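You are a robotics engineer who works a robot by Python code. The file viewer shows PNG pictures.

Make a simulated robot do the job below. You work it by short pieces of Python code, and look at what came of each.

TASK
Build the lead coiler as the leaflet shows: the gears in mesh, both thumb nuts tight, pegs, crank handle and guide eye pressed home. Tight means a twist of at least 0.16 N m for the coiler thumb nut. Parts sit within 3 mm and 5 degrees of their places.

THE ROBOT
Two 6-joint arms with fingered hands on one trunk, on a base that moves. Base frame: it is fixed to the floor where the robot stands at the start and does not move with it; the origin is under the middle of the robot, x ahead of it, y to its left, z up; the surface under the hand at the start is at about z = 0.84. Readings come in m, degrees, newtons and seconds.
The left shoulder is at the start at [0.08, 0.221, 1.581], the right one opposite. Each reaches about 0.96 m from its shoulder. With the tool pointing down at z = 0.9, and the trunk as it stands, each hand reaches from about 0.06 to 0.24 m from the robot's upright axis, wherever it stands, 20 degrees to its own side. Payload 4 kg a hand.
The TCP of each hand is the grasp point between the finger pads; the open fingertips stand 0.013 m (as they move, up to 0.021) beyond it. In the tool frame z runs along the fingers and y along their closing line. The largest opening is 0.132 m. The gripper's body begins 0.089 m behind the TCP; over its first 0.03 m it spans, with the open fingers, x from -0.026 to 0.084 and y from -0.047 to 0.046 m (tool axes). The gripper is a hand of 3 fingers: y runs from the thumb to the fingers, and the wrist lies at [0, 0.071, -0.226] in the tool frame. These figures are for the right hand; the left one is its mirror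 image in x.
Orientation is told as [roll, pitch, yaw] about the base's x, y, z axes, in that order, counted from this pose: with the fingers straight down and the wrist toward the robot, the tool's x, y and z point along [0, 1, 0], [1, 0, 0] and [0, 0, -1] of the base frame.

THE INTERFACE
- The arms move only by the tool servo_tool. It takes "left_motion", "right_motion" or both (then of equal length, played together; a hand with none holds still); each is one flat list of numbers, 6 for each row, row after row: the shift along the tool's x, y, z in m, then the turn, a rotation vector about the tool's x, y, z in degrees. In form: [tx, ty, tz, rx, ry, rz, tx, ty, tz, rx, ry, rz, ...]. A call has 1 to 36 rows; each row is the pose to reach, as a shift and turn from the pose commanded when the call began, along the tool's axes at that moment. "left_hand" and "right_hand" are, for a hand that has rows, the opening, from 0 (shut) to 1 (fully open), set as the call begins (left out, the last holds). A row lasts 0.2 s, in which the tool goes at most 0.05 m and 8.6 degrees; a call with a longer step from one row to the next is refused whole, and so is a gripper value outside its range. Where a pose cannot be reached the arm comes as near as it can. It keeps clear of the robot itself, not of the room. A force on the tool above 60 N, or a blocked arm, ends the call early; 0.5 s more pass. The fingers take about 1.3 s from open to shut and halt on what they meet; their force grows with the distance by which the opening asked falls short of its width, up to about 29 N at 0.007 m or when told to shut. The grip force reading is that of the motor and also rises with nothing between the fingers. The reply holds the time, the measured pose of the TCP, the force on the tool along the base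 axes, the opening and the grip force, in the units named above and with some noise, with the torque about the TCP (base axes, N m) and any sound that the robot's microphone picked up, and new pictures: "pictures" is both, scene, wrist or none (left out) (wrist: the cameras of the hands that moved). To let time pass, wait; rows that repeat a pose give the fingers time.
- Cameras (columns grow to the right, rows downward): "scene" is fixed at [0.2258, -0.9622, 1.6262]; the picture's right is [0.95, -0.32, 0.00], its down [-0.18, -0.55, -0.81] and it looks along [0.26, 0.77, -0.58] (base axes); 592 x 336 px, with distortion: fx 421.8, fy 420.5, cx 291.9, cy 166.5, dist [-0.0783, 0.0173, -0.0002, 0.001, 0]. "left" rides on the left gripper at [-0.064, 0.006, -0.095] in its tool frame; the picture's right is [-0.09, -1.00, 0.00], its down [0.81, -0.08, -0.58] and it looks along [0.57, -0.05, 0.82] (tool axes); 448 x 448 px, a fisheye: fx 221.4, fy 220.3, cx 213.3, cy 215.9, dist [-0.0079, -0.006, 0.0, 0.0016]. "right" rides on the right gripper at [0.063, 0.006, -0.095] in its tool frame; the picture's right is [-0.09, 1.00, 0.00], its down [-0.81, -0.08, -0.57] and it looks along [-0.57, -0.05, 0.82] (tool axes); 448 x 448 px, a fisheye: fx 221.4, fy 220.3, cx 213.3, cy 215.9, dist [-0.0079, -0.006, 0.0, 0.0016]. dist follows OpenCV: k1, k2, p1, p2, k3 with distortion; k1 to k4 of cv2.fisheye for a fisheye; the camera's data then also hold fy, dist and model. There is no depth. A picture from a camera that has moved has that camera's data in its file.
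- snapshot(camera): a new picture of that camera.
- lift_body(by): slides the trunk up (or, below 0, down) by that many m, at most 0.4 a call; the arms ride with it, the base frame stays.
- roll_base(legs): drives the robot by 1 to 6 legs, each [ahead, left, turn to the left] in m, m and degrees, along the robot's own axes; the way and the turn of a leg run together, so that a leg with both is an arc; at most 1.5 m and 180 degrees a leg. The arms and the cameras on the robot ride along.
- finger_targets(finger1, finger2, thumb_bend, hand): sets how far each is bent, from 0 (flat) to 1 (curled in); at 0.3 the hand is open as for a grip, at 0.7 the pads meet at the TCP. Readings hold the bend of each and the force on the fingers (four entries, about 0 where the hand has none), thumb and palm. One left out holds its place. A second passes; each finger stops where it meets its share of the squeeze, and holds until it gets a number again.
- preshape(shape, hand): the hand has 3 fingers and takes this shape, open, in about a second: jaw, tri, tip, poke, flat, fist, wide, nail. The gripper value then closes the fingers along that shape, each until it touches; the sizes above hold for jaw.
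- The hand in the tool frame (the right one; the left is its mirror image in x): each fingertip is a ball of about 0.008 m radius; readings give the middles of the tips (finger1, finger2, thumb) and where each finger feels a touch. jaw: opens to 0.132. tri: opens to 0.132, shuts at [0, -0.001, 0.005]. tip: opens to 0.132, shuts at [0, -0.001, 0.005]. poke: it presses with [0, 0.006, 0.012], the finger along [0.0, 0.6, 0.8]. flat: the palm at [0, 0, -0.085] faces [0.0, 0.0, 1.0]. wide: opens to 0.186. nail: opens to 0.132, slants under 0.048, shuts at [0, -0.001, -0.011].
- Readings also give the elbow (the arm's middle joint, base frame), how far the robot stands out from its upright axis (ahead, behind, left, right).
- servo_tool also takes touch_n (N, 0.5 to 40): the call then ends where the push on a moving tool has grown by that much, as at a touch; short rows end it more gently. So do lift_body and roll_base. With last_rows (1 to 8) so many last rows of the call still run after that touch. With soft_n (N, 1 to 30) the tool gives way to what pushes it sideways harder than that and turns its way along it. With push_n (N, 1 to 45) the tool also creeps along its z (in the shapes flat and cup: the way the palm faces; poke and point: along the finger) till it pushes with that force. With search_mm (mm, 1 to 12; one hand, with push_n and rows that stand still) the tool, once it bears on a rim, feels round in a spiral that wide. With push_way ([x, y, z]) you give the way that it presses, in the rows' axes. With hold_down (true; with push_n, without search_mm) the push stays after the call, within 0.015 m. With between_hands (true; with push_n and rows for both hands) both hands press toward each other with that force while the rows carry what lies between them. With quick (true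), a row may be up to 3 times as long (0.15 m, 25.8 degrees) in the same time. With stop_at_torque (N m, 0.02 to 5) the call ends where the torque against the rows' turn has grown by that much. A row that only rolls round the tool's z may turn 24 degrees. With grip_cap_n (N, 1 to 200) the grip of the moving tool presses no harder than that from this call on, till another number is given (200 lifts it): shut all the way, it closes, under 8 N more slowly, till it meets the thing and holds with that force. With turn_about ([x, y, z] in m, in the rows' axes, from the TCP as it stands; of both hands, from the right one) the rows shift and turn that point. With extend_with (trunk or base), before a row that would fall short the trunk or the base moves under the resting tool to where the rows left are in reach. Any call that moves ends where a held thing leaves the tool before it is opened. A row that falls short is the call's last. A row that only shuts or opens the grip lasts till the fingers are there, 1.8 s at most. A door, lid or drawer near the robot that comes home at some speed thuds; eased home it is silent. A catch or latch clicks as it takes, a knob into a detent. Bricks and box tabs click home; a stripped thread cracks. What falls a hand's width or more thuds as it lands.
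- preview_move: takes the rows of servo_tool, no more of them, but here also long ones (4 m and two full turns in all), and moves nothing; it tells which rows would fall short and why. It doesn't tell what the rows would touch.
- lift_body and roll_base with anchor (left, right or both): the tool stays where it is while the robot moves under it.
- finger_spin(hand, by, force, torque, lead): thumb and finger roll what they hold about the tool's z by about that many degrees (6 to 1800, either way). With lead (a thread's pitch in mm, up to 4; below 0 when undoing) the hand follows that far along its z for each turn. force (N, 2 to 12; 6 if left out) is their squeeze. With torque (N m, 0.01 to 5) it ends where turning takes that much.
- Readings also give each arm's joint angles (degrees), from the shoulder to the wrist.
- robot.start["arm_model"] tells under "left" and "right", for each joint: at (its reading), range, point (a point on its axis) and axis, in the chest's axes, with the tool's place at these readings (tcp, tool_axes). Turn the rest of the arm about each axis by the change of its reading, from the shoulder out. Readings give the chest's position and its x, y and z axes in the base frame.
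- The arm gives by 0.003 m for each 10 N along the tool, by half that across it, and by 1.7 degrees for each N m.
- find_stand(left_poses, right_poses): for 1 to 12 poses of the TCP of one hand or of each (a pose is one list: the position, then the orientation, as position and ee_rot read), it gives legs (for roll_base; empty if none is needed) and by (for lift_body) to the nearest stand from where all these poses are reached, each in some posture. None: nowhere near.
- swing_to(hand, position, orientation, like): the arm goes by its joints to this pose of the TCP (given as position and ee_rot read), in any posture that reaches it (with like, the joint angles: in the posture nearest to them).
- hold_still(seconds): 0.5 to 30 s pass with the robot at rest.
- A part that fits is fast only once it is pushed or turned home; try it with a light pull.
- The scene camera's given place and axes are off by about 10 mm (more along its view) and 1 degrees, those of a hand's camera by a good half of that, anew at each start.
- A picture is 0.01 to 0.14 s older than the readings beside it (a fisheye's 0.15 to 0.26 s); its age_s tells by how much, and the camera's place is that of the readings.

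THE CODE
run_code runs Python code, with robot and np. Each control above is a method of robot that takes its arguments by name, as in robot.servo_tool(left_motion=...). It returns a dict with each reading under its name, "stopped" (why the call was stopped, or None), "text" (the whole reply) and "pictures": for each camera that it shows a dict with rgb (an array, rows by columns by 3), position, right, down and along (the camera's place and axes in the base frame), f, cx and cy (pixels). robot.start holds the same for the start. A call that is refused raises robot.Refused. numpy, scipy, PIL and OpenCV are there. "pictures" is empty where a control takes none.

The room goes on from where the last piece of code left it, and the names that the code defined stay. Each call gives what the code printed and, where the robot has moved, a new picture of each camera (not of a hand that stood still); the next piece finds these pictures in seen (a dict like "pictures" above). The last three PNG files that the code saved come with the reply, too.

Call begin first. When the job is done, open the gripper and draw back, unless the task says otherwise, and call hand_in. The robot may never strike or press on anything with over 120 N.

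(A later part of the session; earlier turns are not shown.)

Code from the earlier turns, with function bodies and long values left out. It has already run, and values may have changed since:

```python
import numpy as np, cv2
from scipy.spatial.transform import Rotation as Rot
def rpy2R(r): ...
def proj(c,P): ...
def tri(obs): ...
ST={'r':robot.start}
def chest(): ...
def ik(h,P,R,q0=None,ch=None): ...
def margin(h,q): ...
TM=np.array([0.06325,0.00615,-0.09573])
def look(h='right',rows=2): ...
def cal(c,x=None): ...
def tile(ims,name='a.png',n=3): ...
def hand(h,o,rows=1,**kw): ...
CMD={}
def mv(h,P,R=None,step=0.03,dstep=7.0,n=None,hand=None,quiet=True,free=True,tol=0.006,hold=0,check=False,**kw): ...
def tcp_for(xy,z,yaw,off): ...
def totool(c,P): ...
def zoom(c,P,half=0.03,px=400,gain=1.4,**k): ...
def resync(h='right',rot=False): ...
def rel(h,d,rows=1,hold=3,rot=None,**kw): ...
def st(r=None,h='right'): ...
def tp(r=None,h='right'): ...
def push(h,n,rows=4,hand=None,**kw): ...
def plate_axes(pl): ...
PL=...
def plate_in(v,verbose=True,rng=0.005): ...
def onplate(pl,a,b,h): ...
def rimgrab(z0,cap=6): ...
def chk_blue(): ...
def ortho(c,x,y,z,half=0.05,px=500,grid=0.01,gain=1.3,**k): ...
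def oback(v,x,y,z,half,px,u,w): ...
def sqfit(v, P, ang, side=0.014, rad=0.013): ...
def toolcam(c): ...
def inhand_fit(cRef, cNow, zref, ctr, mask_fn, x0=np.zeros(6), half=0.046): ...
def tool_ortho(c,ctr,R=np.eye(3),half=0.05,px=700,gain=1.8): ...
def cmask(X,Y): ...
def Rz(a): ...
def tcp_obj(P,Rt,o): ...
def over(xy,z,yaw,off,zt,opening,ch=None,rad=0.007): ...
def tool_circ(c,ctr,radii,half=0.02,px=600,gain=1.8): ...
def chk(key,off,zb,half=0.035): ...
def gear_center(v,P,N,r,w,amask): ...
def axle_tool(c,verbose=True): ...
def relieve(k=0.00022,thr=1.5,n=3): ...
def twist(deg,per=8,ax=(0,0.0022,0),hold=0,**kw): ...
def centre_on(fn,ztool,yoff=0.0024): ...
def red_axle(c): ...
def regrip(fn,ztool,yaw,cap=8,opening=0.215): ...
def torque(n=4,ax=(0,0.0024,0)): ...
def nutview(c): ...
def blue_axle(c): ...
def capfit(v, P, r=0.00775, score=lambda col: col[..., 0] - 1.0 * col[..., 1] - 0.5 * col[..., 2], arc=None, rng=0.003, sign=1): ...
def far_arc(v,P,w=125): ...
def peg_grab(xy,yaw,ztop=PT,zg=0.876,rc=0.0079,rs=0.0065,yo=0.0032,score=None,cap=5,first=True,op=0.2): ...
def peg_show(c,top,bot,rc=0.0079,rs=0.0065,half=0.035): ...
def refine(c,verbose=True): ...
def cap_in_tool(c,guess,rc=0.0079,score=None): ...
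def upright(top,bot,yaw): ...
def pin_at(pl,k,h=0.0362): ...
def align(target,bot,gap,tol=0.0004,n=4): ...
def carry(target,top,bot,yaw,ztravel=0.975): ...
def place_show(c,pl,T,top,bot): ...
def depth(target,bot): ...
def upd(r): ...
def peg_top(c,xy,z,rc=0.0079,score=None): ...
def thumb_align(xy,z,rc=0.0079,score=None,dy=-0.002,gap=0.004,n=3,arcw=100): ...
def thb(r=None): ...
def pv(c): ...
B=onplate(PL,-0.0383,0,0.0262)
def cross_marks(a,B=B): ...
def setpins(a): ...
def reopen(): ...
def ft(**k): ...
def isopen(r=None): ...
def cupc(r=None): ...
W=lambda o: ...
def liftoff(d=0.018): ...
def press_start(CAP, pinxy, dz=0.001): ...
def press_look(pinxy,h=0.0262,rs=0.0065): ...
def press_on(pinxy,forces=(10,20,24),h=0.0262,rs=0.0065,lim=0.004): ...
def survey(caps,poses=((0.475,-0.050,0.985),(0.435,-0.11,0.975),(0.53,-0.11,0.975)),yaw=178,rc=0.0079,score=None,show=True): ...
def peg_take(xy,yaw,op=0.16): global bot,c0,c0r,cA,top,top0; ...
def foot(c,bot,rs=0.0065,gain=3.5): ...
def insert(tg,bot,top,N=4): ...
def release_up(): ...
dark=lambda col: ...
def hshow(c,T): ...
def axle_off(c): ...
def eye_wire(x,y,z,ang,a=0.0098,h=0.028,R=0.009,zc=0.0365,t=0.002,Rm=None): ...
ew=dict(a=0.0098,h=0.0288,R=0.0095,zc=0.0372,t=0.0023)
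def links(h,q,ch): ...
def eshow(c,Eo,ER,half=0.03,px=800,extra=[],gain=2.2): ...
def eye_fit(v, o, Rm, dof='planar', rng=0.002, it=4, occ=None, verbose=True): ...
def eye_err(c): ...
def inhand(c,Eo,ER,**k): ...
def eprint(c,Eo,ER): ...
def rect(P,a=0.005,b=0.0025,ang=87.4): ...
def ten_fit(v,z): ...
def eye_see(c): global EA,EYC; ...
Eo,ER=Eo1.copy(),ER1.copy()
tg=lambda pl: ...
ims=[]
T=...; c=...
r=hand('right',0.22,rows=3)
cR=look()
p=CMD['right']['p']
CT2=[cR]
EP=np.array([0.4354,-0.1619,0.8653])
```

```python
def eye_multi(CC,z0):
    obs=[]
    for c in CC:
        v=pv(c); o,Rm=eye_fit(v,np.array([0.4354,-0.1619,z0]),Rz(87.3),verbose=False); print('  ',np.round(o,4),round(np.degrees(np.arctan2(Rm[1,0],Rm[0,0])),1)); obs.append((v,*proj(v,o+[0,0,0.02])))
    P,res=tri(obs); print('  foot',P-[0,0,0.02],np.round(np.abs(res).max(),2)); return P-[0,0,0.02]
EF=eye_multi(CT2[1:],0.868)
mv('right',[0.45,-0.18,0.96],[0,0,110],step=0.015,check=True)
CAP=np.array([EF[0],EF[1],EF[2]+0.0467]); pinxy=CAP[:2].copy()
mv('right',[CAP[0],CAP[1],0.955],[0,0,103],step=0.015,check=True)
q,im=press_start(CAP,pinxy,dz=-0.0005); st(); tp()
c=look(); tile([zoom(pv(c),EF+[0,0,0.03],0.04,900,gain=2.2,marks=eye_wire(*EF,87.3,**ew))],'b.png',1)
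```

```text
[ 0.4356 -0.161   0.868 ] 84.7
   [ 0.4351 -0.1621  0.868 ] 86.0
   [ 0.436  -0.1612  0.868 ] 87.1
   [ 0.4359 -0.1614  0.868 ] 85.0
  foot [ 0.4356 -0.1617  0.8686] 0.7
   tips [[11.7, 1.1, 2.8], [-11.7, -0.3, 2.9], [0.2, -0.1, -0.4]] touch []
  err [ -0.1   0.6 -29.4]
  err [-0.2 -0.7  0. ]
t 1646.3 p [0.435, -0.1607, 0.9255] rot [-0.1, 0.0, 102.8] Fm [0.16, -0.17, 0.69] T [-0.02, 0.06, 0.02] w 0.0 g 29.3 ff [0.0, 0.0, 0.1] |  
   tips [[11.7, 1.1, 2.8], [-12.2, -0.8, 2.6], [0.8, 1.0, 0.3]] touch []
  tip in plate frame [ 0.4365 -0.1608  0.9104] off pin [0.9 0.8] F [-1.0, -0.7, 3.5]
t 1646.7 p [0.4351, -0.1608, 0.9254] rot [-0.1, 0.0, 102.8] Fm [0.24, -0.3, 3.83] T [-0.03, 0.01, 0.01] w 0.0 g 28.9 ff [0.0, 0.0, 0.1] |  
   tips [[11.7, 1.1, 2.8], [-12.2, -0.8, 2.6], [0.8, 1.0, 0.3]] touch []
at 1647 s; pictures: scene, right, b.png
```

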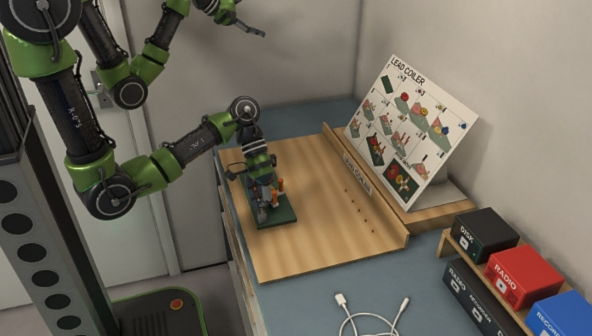

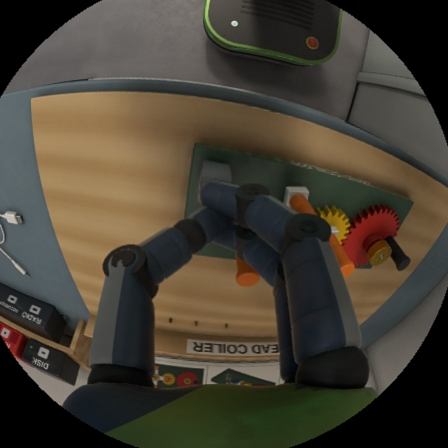

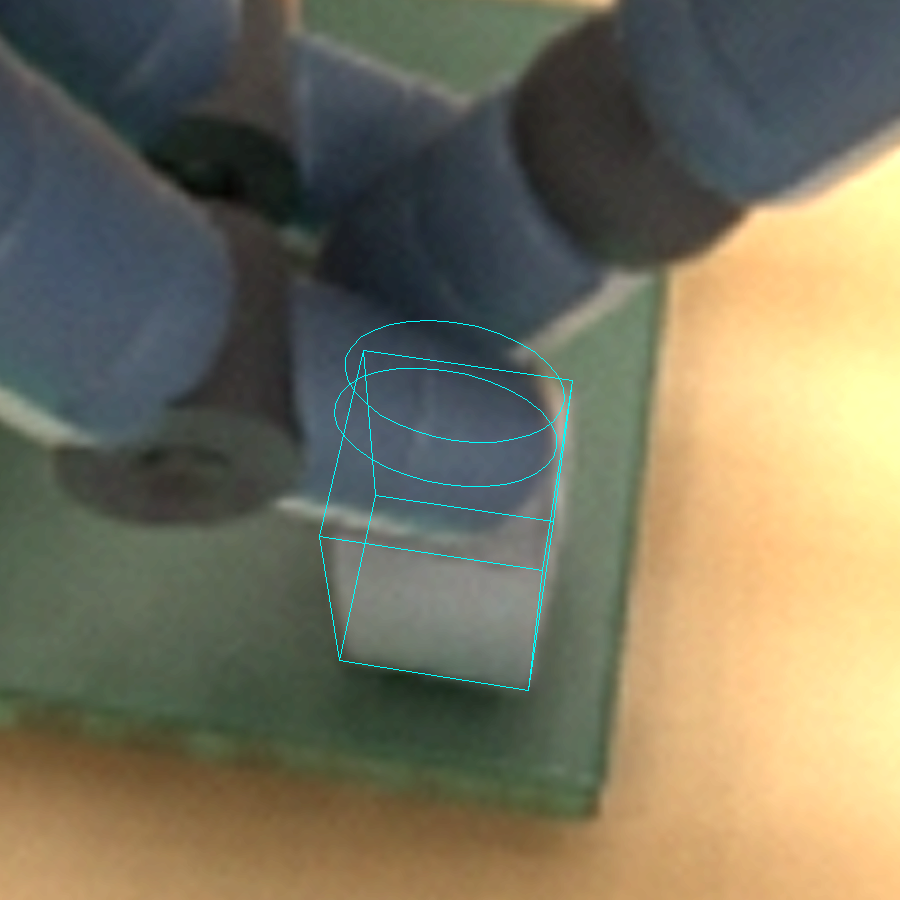

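```python
ims=[]; c_ref=c
for N in (10,18,25):
    r=push('right',N,rows=7); st(r); tp(r)
    c=look(rows=1); v=cal(c); pl=plate_in(v); ims.append(zoom(v,EF+[0,0,0.02],0.03,600,gain=2.2,marks=eye_wire(*EF,87.3,**ew)))
    if np.hypot(*(np.array(r['right_position'][:2])-[0.435,-0.1607]))>0.004: break
tile(ims,'b.png',3)
```

```text
t 1648.8 p [0.4367, -0.1606, 0.9232] rot [-0.2, 0.3, 102.9] Fm [-0.22, 0.45, 7.71] T [0.02, 0.01, 0.02] w 0.0 g 29.3 ff [0.0, 0.0, 0.0] |  
   tips [[11.6, 0.3, 3.5], [-12.2, -0.8, 2.6], [0.6, 1.8, -0.8]] touch []
  plate d [ 0.61  0.31 -0.68  2.19] n [5, 5, 59, 9] med 0.09
t 1650.7 p [0.4351, -0.1605, 0.9211] rot [-0.3, 0.1, 102.8] Fm [-1.02, 0.97, 14.96] T [0.08, 0.06, -0.01] w 0.0 g 29.2 ff [0.0, 0.0, 41.1] |  
   tips [[11.7, -0.2, 2.2], [-12.3, -0.8, 1.8], [0.0, 2.5, -3.1]] touch [None, None, [-0.4, 4.1, 3.3]]
  plate d [-1.58  0.27 -0.73  2.9 ] n [0, 9, 59, 8] med 0.08
t 1652.6 p [0.4365, -0.1613, 0.9202] rot [-0.3, 0.0, 102.9] Fm [-1.74, -0.84, 22.17] T [0.16, 0.05, 0.04] w 0.0 g 29.0 ff [0.0, 0.1, 49.5] |  
   tips [[11.7, -0.2, 2.2], [-12.3, -0.8, 1.8], [0.0, 5.4, -2.2]] touch [None, None, [-0.1, 5.0, 1.9]]
  plate d [-0.62  0.01 -0.58  3.32] n [0, 5, 59, 7] med 0.07
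at 1653 s; pictures: scene, right, b.png
```

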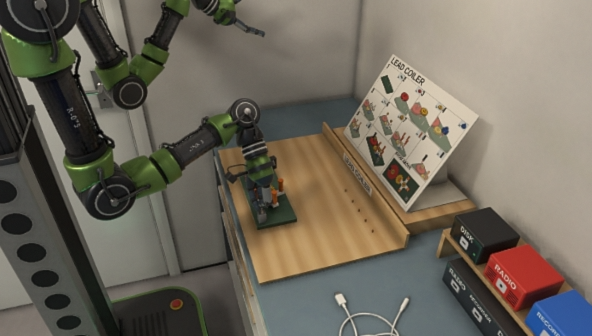

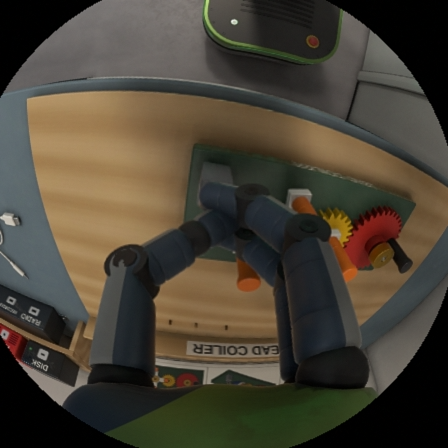

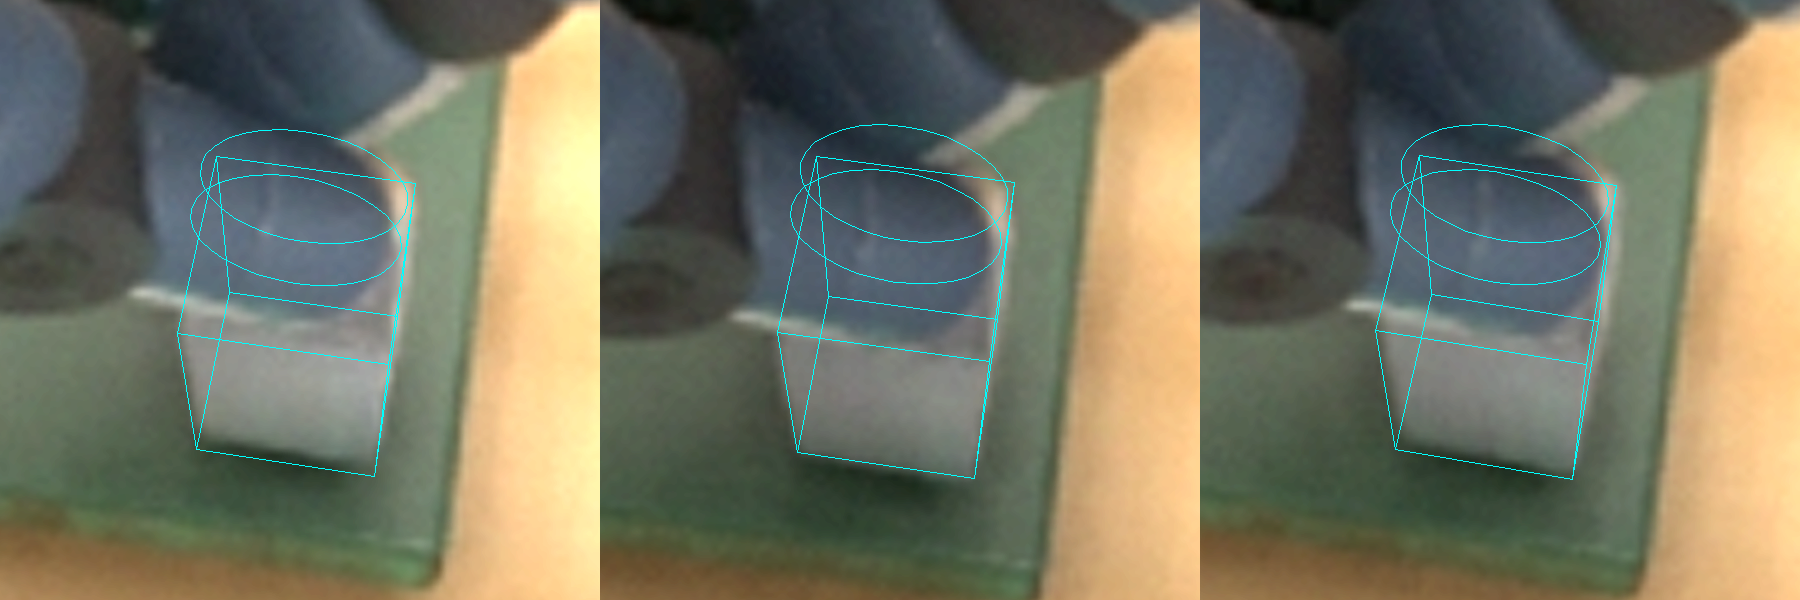

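```python
liftoff(0.03)
p=CMD['right']['p']; mv('right',[p[0],p[1]-0.01,0.965],step=0.01)
hand('right',0.5,rows=5); tp()
def leanR(yaw,l): return rpy2R([0,0,yaw])@Rot.from_rotvec([0,np.radians(-l),0]).as_matrix()
for yaw in (120,135,150,165):
    for l in (30,40,50):
        R_=leanR(yaw,l); d=rpy2R([0,0,yaw])[:,0]; P=np.array([0.4355,-0.162,0.89])+d*0.06
        q,e=ik('right',P,R_,[0,-10,0,120,10,-60,-140]); L=links('right',q,chest()); print(yaw,l,np.round(P,3),round(margin('right',q)),round(e,2),np.round(q),'elbow',np.round(L[3],2),'wrist',np.round(L[5],2))
```

```text
t 1654.2 p [0.4348, -0.1621, 0.9388] rot [-0.1, 0.1, 102.8] Fm [-0.4, 0.3, -0.6] T [0.0, 0.0, 0.02] w 0.0 g 29.2 ff [0.0, 0.1, 0.0] |  
   tips [[12.1, 40.9, 4.4], [-11.4, 40.6, 5.0], [-0.4, -41.6, 4.1]] touch []
120 30 [ 0.384 -0.192  0.89 ] 19 0.0 [-11. -31.   0. 118. -37. -53. -84.] elbow [-0.08 -0.25  1.14] wrist [ 0.25 -0.19  1.09]
120 40 [ 0.384 -0.192  0.89 ] 21 0.0 [ -7. -35.   0. 116. -40. -38. -76.] elbow [-0.11 -0.24  1.15] wrist [ 0.22 -0.2   1.06]
120 50 [ 0.384 -0.192  0.89 ] 25 0.0 [ -1. -38.   0. 112. -47. -23. -64.] elbow [-0.12 -0.22  1.16] wrist [ 0.2  -0.22  1.03]
135 30 [ 0.393 -0.204  0.89 ] 20 0.0 [   4.  -30.    0.  117.  -11.  -40. -123.] elbow [-0.08 -0.21  1.14] wrist [ 0.26 -0.23  1.09]
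135 40 [ 0.393 -0.204  0.89 ] 22 0.0 [  13.  -32.    0.  115.    9.  -29. -138.] elbow [-0.09 -0.18  1.14] wrist [ 0.24 -0.26  1.06]
135 50 [ 0.393 -0.204  0.89 ] 4 0.0 [  21.  -33.    0.  110.   43.  -24. -168.] elbow [-0.08 -0.16  1.15] wrist [ 0.22 -0.28  1.03]
150 30 [ 0.406 -0.214  0.89 ] 11 0.0 [  15.  -25.    0.  114.   17.  -44. -161.] elbow [-0.04 -0.19  1.13] wrist [ 0.29 -0.28  1.09]
150 40 [ 0.406 -0.214  0.89 ] 0 0.58 [  22.  -25.    0.  112.   34.  -42. -172.] elbow [-0.04 -0.17  1.13] wrist [ 0.27 -0.3   1.07]
150 50 [ 0.406 -0.214  0.89 ] 0 2.54 [  24.  -25.    0.  110.   41.  -41. -172.] elbow [-0.04 -0.17  1.13] wrist [ 0.27 -0.3   1.06]
165 30 [ 0.42 -0.22  0.89] 0 2.17 [  15.  -19.    0.  112.   22.  -53. -172.] elbow [-0.   -0.2   1.11] wrist [ 0.33 -0.29  1.1 ]
165 40 [ 0.42 -0.22  0.89] 0 3.78 [  19.  -18.    0.  110.   30.  -53. -172.] elbow [ 0.   -0.19  1.11] wrist [ 0.33 -0.3   1.09]
165 50 [ 0.42 -0.22  0.89] 0 5.32 [  23.  -17.    0.  107.   38.  -55. -172.] elbow [ 0.01 -0.19  1.11] wrist [ 0.32 -0.32  1.08]
at 1657 s; pictures: scene, right
```

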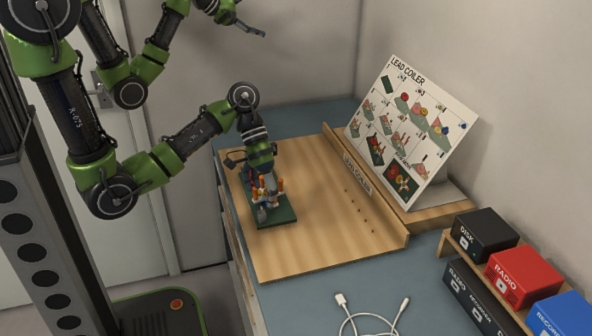

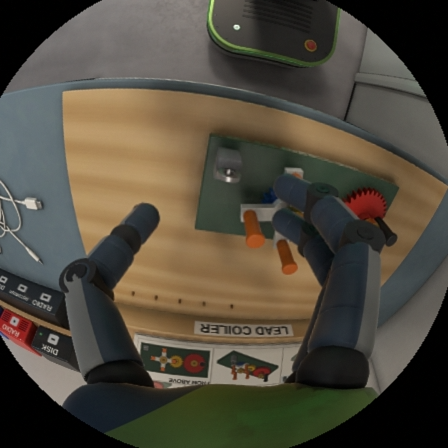

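```python
R_=leanR(128,40)
mv('right',[0.388,-0.205,0.96],[0,0,120],step=0.012,check=True)
mv('right',[0.388,-0.205,0.945],R_,step=0.012,dstep=4,check=True)
r=mv('right',[0.388,-0.205,0.885],R_,step=0.006,check=True,touch_n=3); st(r)
cS=look(); v=cal(cS); print(v['position']); pl=plate_in(v)
def plate_wire(pl):
    u,w=plate_axes(pl); c_=np.array([pl['x'],pl['y'],0]); L,Wd=pl.get('L',0.13),pl.get('W',0.05)
    return pl
print(PL)
tile([zoom(v,[0.4356,-0.1617,0.875],0.04,850,gain=2.4),zoom(v,[0.4356,-0.1617,0.875],0.04,850,gain=2.4,marks=eye_wire(0.4356,-0.1617,0.8653,87.3,**ew))],'b.png',2)
```

```text
t 1664.7 p [0.3887, -0.2048, 0.886] rot [-40.1, 0.0, 128.1] Fm [0.0, 0.0, -0.6] T [-0.01, 0.0, -0.04] w 0.0655 g 0.1 ff [0.1, 0.1, 0.0] |  
[ 0.2936 -0.2711  0.9162]
  plate d [0. 0. 0. 0.] n [0, 0, 0, 0] med 0.0
{'x': np.float64(0.4765763484383452), 'y': np.float64(-0.057661248687885795), 'a': np.float64(87.40404320432008), 'L': 0.125, 'W': 0.055, 'zt': np.float64(0.865262087602982), 'zb': 0.862}
at 1665 s; pictures: scene, right, b.png
```

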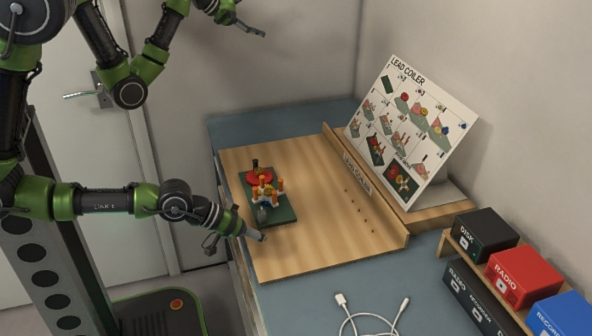

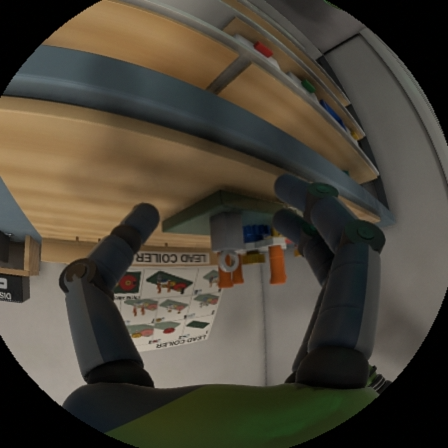

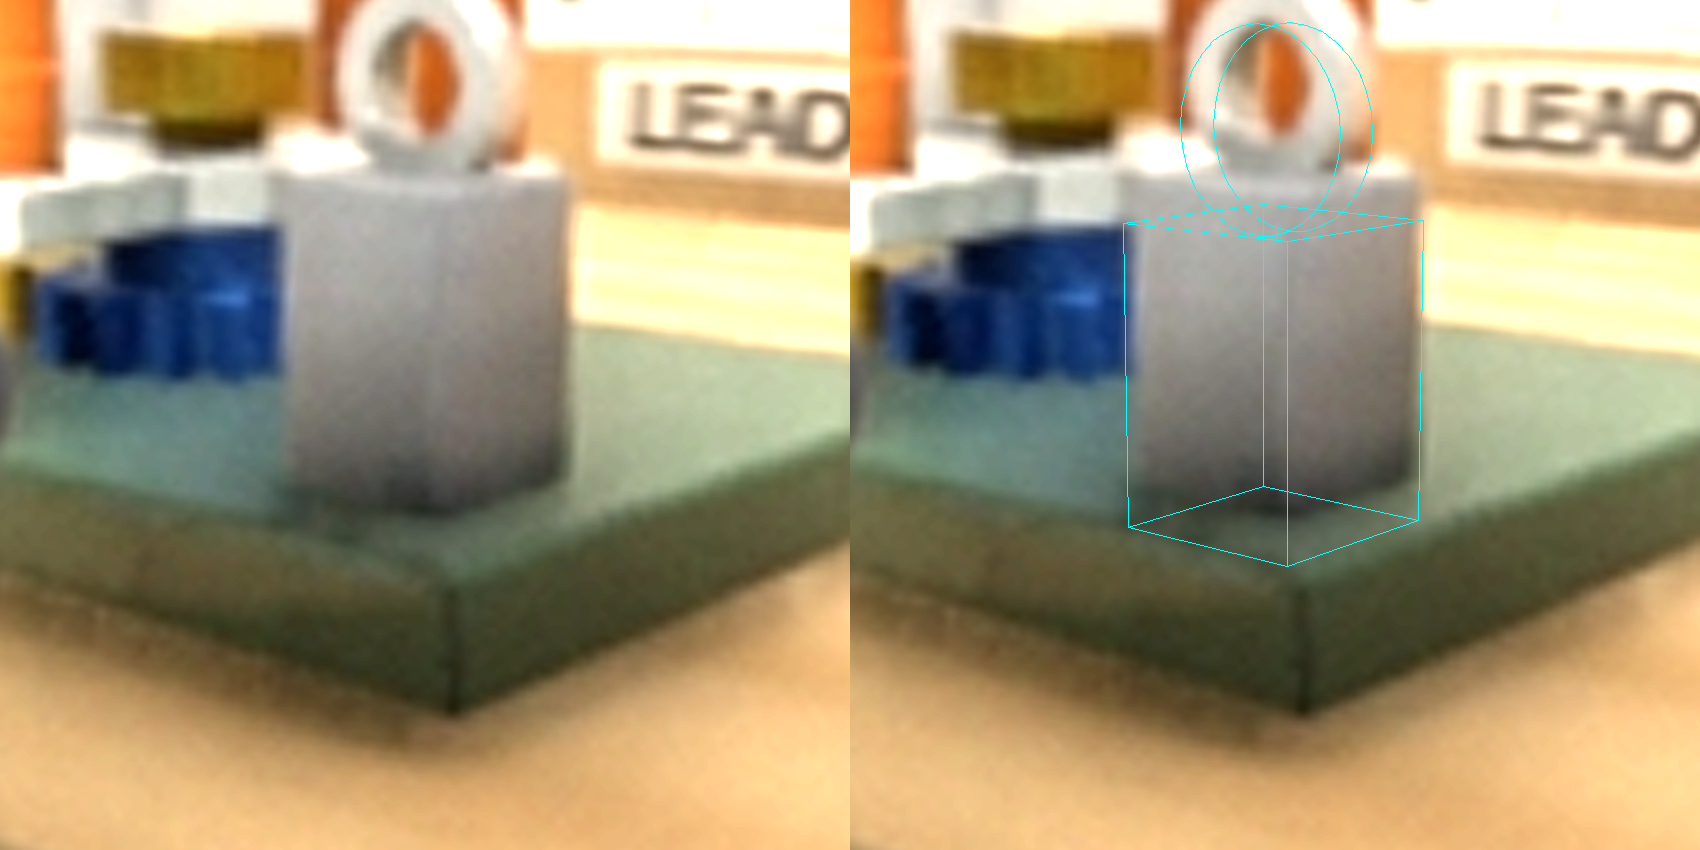

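```python
def pw(z,L=0.125,W=0.055): return np.array([onplate(PL,a,b,z-PL['zt']) for a,b in ((L,W),(-L,W),(-L,-W),(L,-W),(L,W))])
def dense(Lq,n=30): return np.concatenate([np.linspace(a,b,n) for a,b in zip(Lq[:-1],Lq[1:])])
cr=refine(cS); vr=cal(cr)
tile([zoom(v,[0.43,-0.17,0.868],0.04,850,gain=2.4,marks=[dense(pw(0.8653)),dense(pw(0.8545))]+eye_wire(0.4356,-0.1617,0.8653,87.3,**ew)),
      zoom(v,[0.43,-0.17,0.868],0.04,850,gain=2.4,marks=[dense(pw(0.8697)),dense(pw(0.8585))]+eye_wire(0.4356,-0.1617,0.8697,87.3,**ew))],'b.png',2)
```

```text
refine: few 0
at 1665 s; pictures: b.png
```

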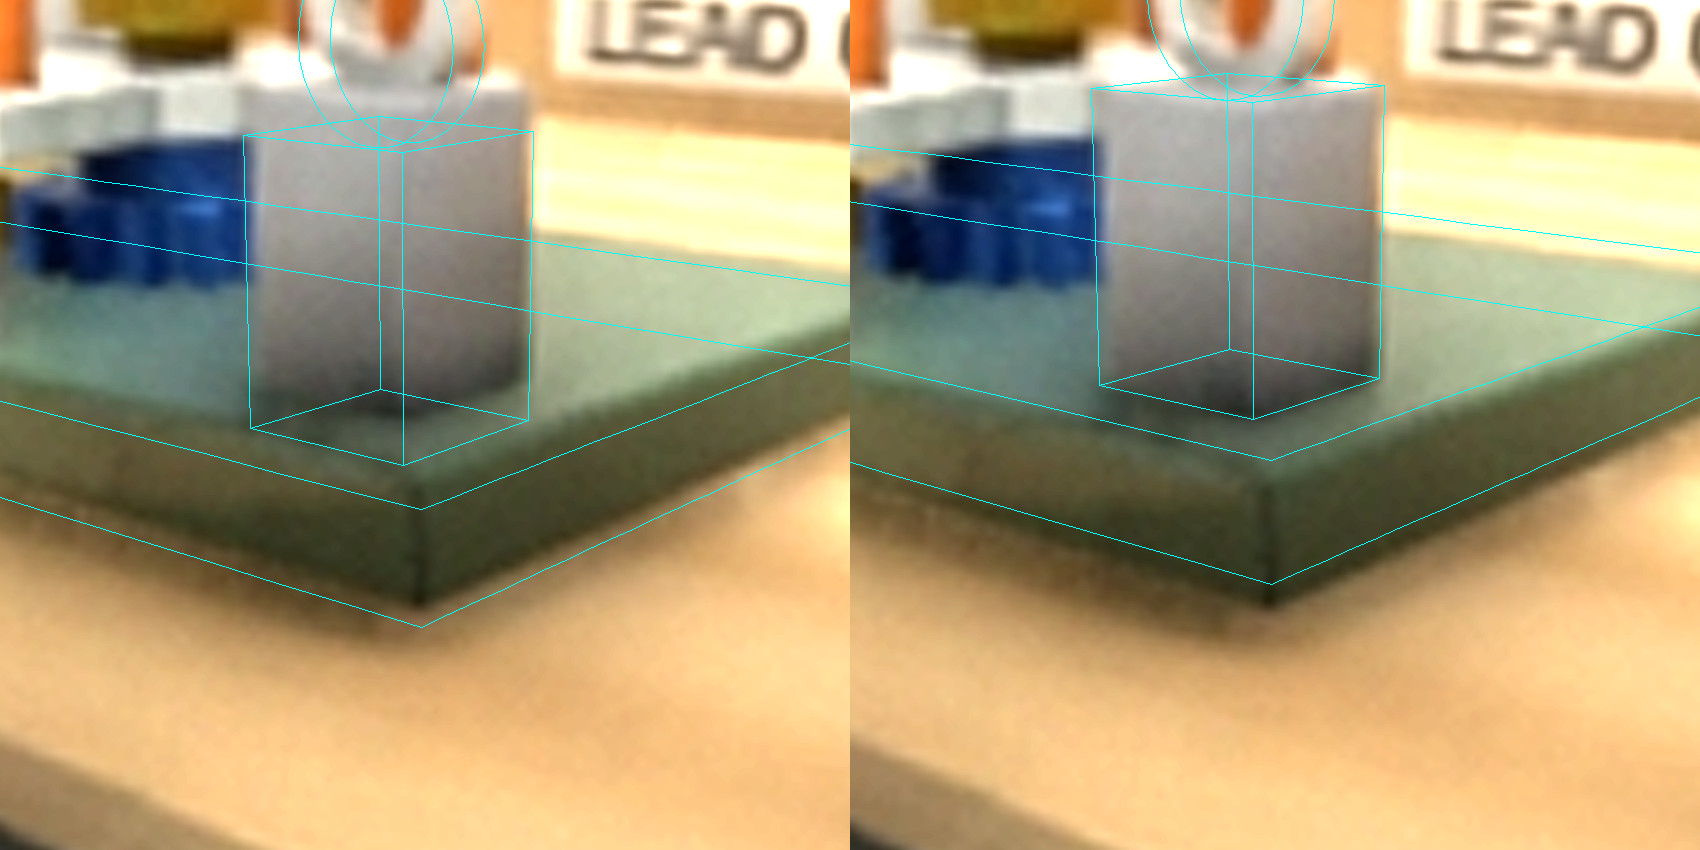

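```python
for yaw in (100,110,118,128):
    for l in (50,56,63):
        R_=leanR(yaw,l); d=rpy2R([0,0,yaw])[:,0]; P=np.array([0.4355,-0.162,0.884])+d*0.065
        q,e=ik('right',P,R_); L=links('right',q,chest()); print(yaw,l,np.round(P,3),'cam',np.round(P+R_@TM,3),round(margin('right',q)),round(e,2),np.round(q),'elbow',np.round(L[3],2),'wrist',np.round(L[5],2))
print(ST['r']['right_joint angles'],ST['r']['stands out'])
```

```text
100 50 [ 0.371 -0.173  0.884] cam [ 0.258 -0.187  0.897] 27 0.0 [-38. -34.   0. 110. -63. -71. -23.] elbow [-0.06 -0.33  1.15] wrist [ 0.19 -0.13  1.03]
100 56 [ 0.371 -0.173  0.884] cam [ 0.257 -0.187  0.885] 30 0.0 [-41. -35.   0. 107. -69. -70. -12.] elbow [-0.06 -0.34  1.15] wrist [ 0.18 -0.14  1.01]
100 63 [ 0.371 -0.173  0.884] cam [ 0.258 -0.187  0.871] 31 0.0 [-45. -35.   0. 103. -75. -72.  -0.] elbow [-0.05 -0.35  1.15] wrist [ 0.16 -0.14  0.99]
110 50 [ 0.374 -0.184  0.884] cam [ 0.265 -0.217  0.897] 26 0.0 [-22. -38.   0. 111. -64. -47. -34.] elbow [-0.11 -0.3   1.16] wrist [ 0.19 -0.18  1.03]
110 56 [ 0.374 -0.184  0.884] cam [ 0.265 -0.218  0.885] 28 0.0 [-22. -38.   0. 108. -74. -44. -20.] elbow [-0.11 -0.3   1.16] wrist [ 0.17 -0.18  1.01]
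110 63 [ 0.374 -0.184  0.884] cam [ 0.265 -0.217  0.871] 0 1.5 [ -18.  -38.    0.  100.   82.   38. -172.] elbow [-0.12 -0.28  1.16] wrist [ 0.15 -0.2   0.97]
118 50 [ 0.378 -0.193  0.884] cam [ 0.275 -0.241  0.897] 25 0.0 [ -5. -38.   0. 112. -55. -26. -53.] elbow [-0.12 -0.24  1.16] wrist [ 0.19 -0.21  1.03]
118 56 [ 0.378 -0.193  0.884] cam [ 0.274 -0.241  0.885] 27 0.0 [ -2. -39.   0. 108. -70. -18. -36.] elbow [-0.13 -0.23  1.16] wrist [ 0.18 -0.22  1.01]
118 63 [ 0.378 -0.193  0.884] cam [ 0.275 -0.241  0.871] 0 0.16 [   3.  -39.    0.  104.   69.   12. -172.] elbow [-0.13 -0.21  1.16] wrist [ 0.17 -0.23  0.98]
128 50 [ 0.384 -0.202  0.884] cam [ 0.291 -0.267  0.897] 26 0.0 [  14.  -36.    0.  111.   14.  -15. -134.] elbow [-0.11 -0.18  1.15] wrist [ 0.2  -0.25  1.03]
128 56 [ 0.384 -0.202  0.884] cam [ 0.29  -0.268  0.885] 0 0.04 [  19.  -36.    0.  107.   54.  -13. -172.] elbow [-0.1  -0.16  1.15] wrist [ 0.19 -0.26  1.01]
128 63 [ 0.384 -0.202  0.884] cam [ 0.291 -0.267  0.871] 31 0.0 [ 25. -35.   0. 103. -87.  18. -28.] elbow [-0.09 -0.14  1.15] wrist [ 0.18 -0.27  0.99]
[6.9, -34.6, 0.0, 115.3, -13.2, -27.3, -111.2] [0.62, 0.29, 0.377, 0.303]
at 1665 s; pictures: none, as the robot has not moved
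```

```python
mv('right',[0.372,-0.195,0.91],leanR(112,42),step=0.008,dstep=3,check=True)
mv('right',[0.366,-0.178,0.905],leanR(103,62),step=0.008,dstep=3,check=True)
r=mv('right',[0.366,-0.178,0.883],step=0.004,check=True,touch_n=3); st(r); print(r['right_joint angles'])
cS2=look(); v=cal(cS2); print(v['position'])
more=[look(rows=1) for i in range(3)]
cS2['rgb']=np.mean([c['rgb'].astype(float) for c in [cS2]+more],0).astype(np.uint8); v=cal(cS2)
tile([zoom(v,[0.4356,-0.1617,0.875],0.035,850,gain=2.4),zoom(v,[0.475,-0.095,0.895],0.065,850,gain=2.0)],'b.png',2)
```

```text
t 1670.8 p [0.3663, -0.1792, 0.8823] rot [-62.1, 0.0, 103.0] Fm [0.5, 1.3, 0.0] T [0.03, 0.06, -0.02] w 0.0655 g 0.1 ff [0.0, 0.0, 0.0] |  
[-41.5, -37.5, 0.0, 104.0, -76.4, -66.0, -1.4]
[ 0.249  -0.1991  0.8672]
at 1672 s; pictures: scene, right, b.png
```

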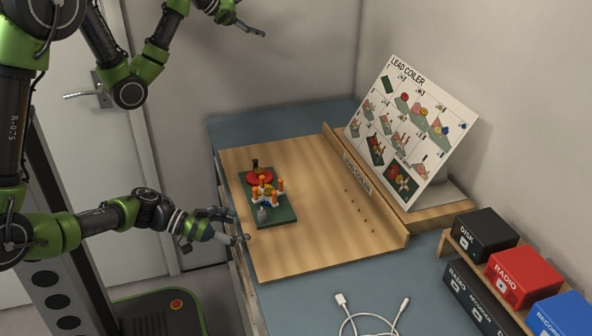

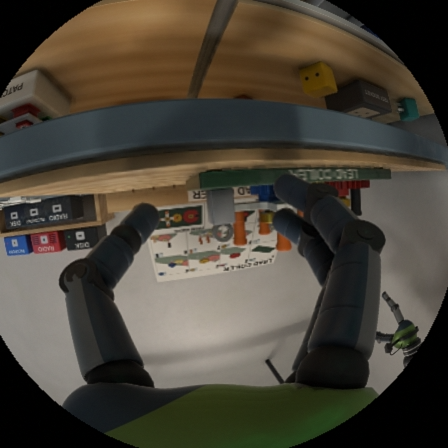

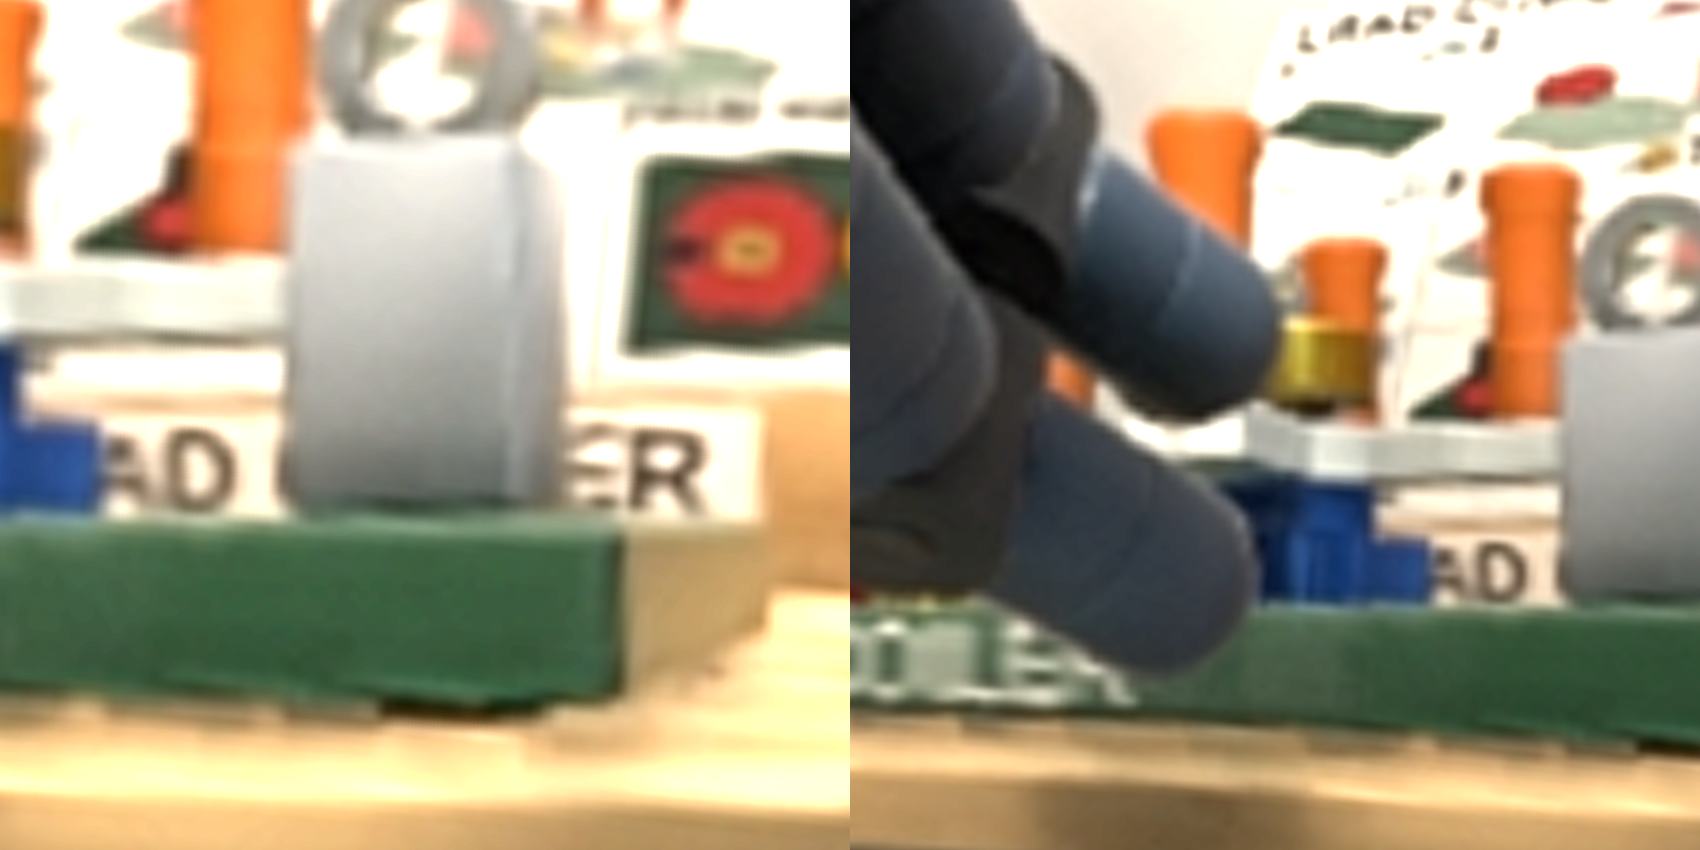

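```python
def look4():
    cs=[look(rows=1) for i in range(4)]; c=cs[-1]; c['rgb']=np.mean([k['rgb'].astype(float) for k in cs[1:]],0).astype(np.uint8); return c
mv('right',[0.366,-0.178,0.893],step=0.004,check=True,hand=0.85)
cS3=look4(); print(cal(cS3)['position'])
mv('right',[0.366,-0.150,0.907],step=0.006,check=True)
cS4=look4(); print(cal(cS4)['position'],ST['r']['right_joint angles'])
tile([zoom(cal(cS3),[0.478,0.03,0.89],0.05,850,gain=2.2),zoom(cal(cS4),[0.475,-0.095,0.897],0.06,850,gain=1.8)],'b.png',2)
```

```text
[ 0.2511 -0.1988  0.8784]
[ 0.2485 -0.1687  0.8902] [-52.1, -36.3, 0.0, 108.0, -71.8, -76.9, -3.8]
at 1677 s; pictures: scene, right, b.png
```

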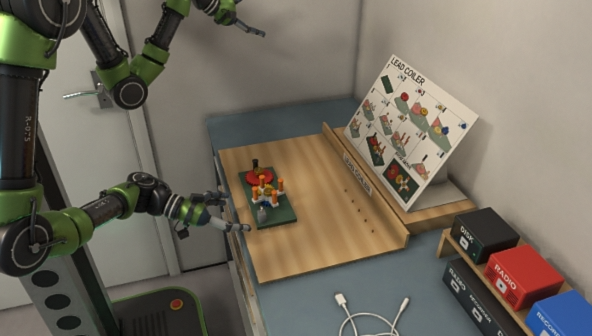

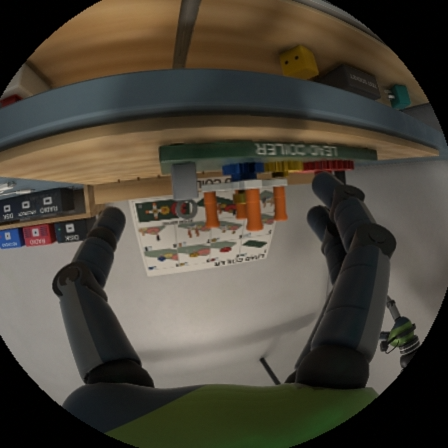

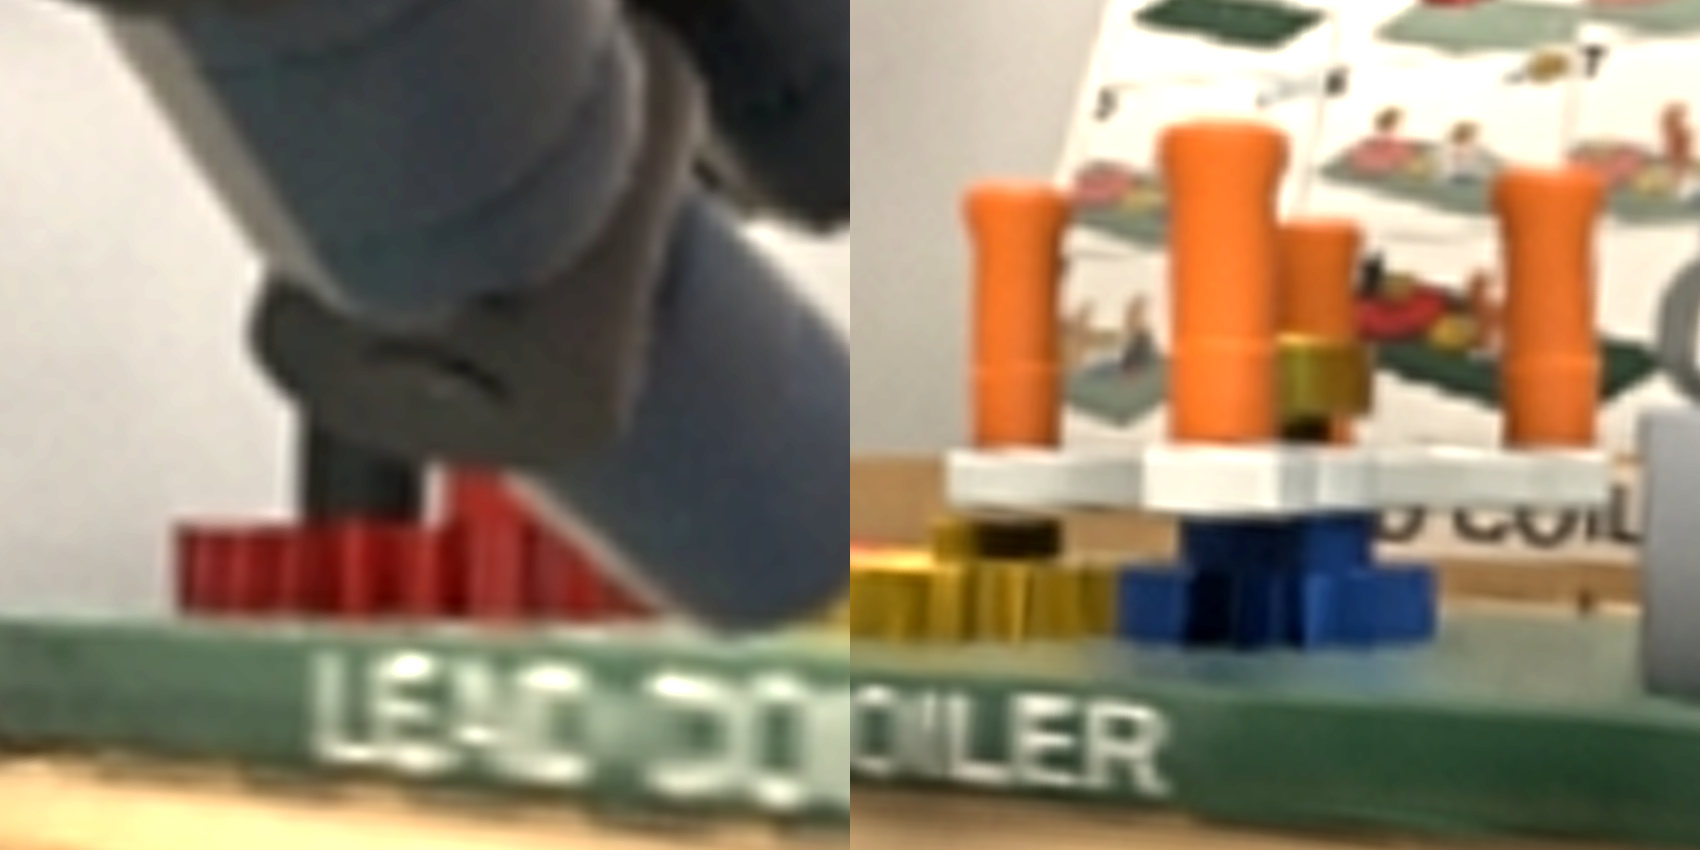

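```python
mv('right',[0.366,-0.18,0.93],leanR(105,55),step=0.008,dstep=3,check=True,hand=0.3)
mv('right',[0.385,-0.195,0.965],leanR(115,25),step=0.010,dstep=4,check=True)
mv('right',[0.43,-0.17,0.98],[0,0,125],step=0.012,dstep=4,check=True)
C,out=survey([(*pin_at(PL,k)[:2],0.929) for k in ('px','py','mx','my')],poses=((0.475,-0.075,0.98),(0.475,-0.02,0.985),(0.52,-0.04,0.98)))
def cross_angle(out):
    a=[np.degrees(np.arctan2(*(P[:2]-B[:2])[::-1]))-90*i for i,P in enumerate(out) if P is not None]; return np.mean([(x+180)%360-180 for x in a])
print('cross',cross_angle(out))
tile([ortho(pv(C[1]),0.477,-0.06,0.88,0.135,1100,grid=0.02,gain=1.5)],'b.png',1)
```

```text
[ 0.5121 -0.0907  0.9291] 3 0.1
[ 0.4687 -0.0587  0.9296] 2 0.2
[ 0.4369 -0.1019  0.9298] 3 0.2
[ 0.4799 -0.1337  0.9299] 3 0.3
cross 8.483560132187804
at 1689 s; pictures: scene, right, b.png
```

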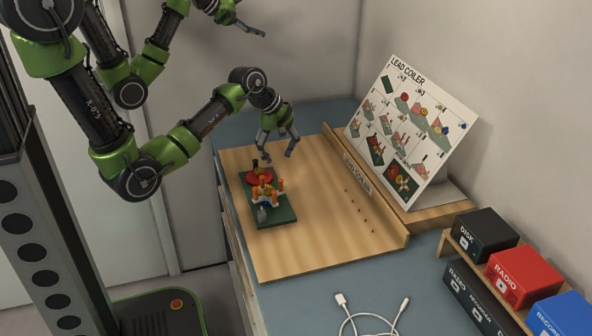

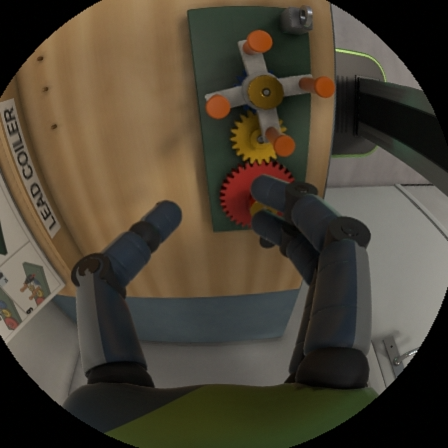

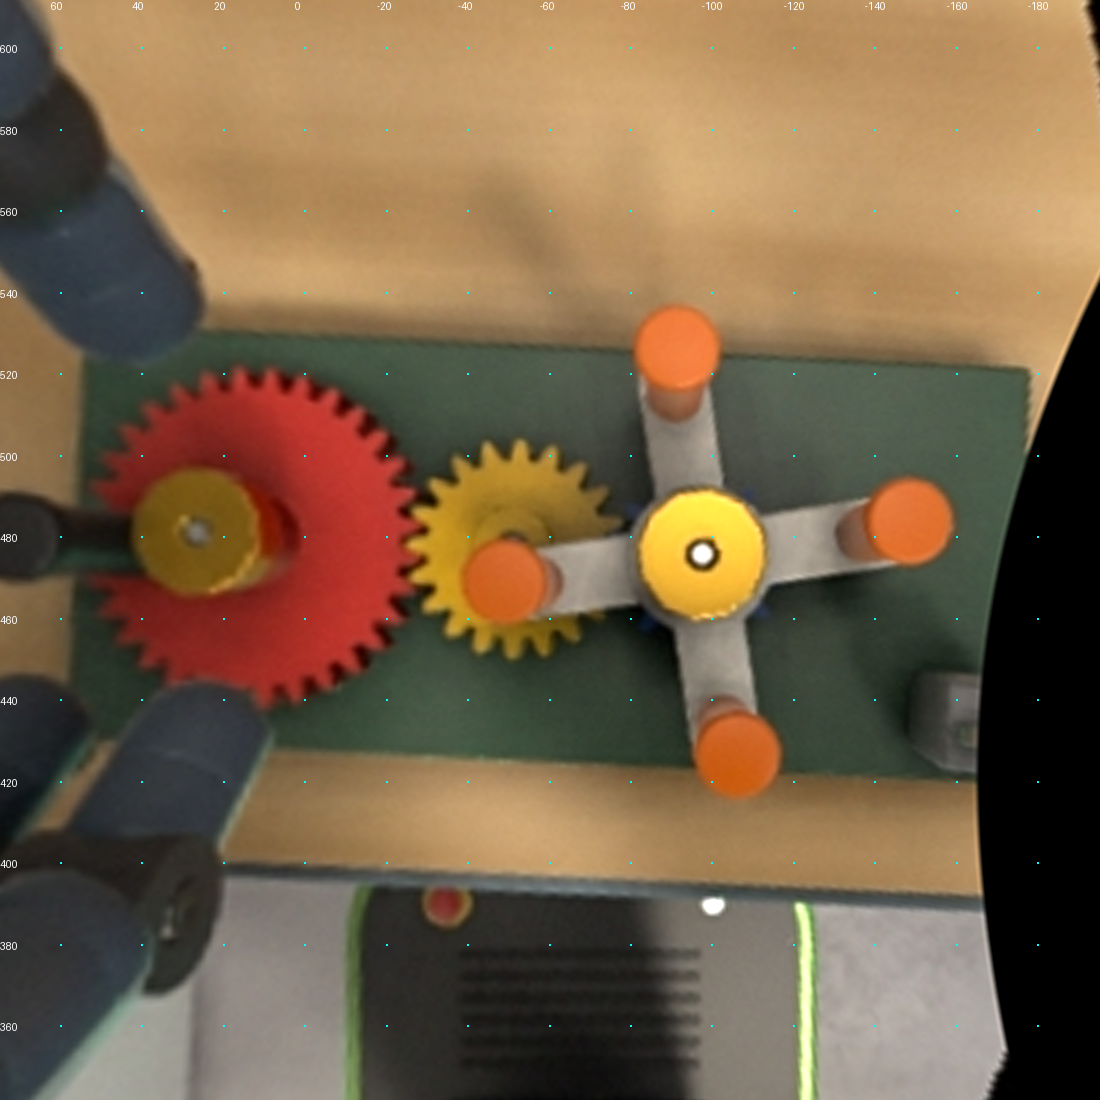

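```python
P1=out[0]; yaw=118
hand('right',0.16,rows=3)
mv('right',tcp_for(P1[:2],0.965,yaw,(0,0.0043)),[0,0,yaw],step=0.015,check=True)
def see_peg():
    c=look(); v=cal(c); P,r_,n_=capfit(v,[*P1[:2],0.930],0.0079,arc=far_arc(v,[*P1[:2],0.930])); o=totool(c,P); print('  seen',P,round(r_*1000,2),n_,np.round(o*1000,1)); assert n_>15 and np.hypot(o[0],o[1]-0.0043)<0.004; return c,o
c,o=see_peg(); p=CMD['right']['p']+c['tR']@np.array([o[0],o[1]-0.0043,0])
r=mv('right',[p[0],p[1],0.9215],step=0.004,touch_n=2,free=False); st(r)
for i in range(3):
    c,o=see_peg()
    if np.hypot(o[0],o[1]-0.0043)<0.0008: break
    rel('right',c['tR']@np.array([o[0],o[1]-0.0043,0])*0.8,hold=1)
r=hand('right',0.0,rows=10,grip_cap_n=4); st(r); tp(r)
c_a=look(rows=4); st()
for i in range(4):
    r=rel('right',[0,0,0.0008],rows=1,hold=5); st(r)
    if r['right_mean force'][2]<-1.4: break
c_b=look(rows=4); st()
tile([zoom(pv(c),[0.512,-0.091,0.905],0.035,800,gain=2) for c in (c_a,c_b)],'b.png',2)
for c in (c_a,c_b): plate_in(cal(c)); print(c['tp'],cap_in_tool(c,[0,0.0043,-0.008]))
```

```text
seen [ 0.512  -0.0906  0.93  ] 8.08 34 [ 0.4  5.  36.2]
t 1696.0 p [0.5144, -0.094, 0.9213] rot [0.0, 0.0, 118.3] Fm [-0.6, -0.2, -0.7] T [0.0, 0.0, -0.03] w 0.0209 g 0.0 ff [0.1, 0.0, 0.0] |  
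  seen [ 0.513  -0.0902  0.93  ] 7.96 34 [-0.4  4.  -8.7]
t 1699.4 p [0.5146, -0.0939, 0.9214] rot [-0.1, 0.0, 118.3] Fm [0.23, 0.05, 0.12] T [-0.03, 0.04, -0.01] w 0.0002 g 4.3 ff [3.1, 2.4, 5.2] |  
   tips [[12.2, 9.0, 7.0], [-11.9, 8.0, 4.8], [0.9, -9.4, 4.4]] touch [[6.3, 6.6, 6.8], [-5.8, 5.1, 5.8], [2.0, -3.2, 3.9]]
t 1700.3 p [0.5146, -0.0939, 0.9214] rot [-0.1, 0.0, 118.3] Fm [-0.41, 0.37, 0.13] T [-0.04, 0.0, -0.04] w 0.0001 g 3.7 ff [3.2, 2.3, 5.3] |  
t 1701.6 p [0.5131, -0.0937, 0.9236] rot [-0.1, 0.0, 118.3] Fm [-0.1, -0.2, 0.15] T [-0.01, 0.02, -0.01] w 0.0001 g 3.4 ff [3.2, 2.5, 5.2] |  
t 1702.9 p [0.5131, -0.0937, 0.9236] rot [-0.1, 0.0, 118.3] Fm [-0.15, 0.12, -0.24] T [0.03, -0.03, -0.02] w 0.0005 g 3.9 ff [3.4, 2.4, 5.0] |  
t 1704.2 p [0.5148, -0.0946, 0.9228] rot [-0.1, 0.0, 118.3] Fm [-0.71, -0.06, -1.31] T [-0.01, -0.04, 0.01] w 0.0005 g 4.0 ff [3.8, 2.2, 4.5] |  
t 1705.5 p [0.5146, -0.0946, 0.9229] rot [-0.1, 0.0, 118.3] Fm [-0.25, 0.04, -1.22] T [0.01, 0.02, 0.0] w 0.0005 g 4.0 ff [3.5, 2.5, 4.7] |  
t 1706.4 p [0.5146, -0.0946, 0.9229] rot [-0.1, 0.0, 118.3] Fm [0.14, -0.03, -0.76] T [-0.03, -0.03, 0.01] w 0.0005 g 3.7 ff [3.4, 2.5, 4.7] |  
  plate d [ 0.77  0.53 -0.07  0.87] n [8, 19, 47, 19] med 0.06
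[ 0.5146 -0.0939  0.9214] (array([-0.0008,  0.0036, -0.008 ]), np.float64(0.008030000601088267), 30)
  plate d [ 0.76  0.45 -0.12  0.08] n [9, 19, 48, 19] med 0.06
[ 0.5146 -0.0946  0.9229] (array([-0.0005,  0.004 , -0.008 ]), np.float64(0.008012917875697584), 30)
at 1706 s; pictures: scene, right, b.png
```

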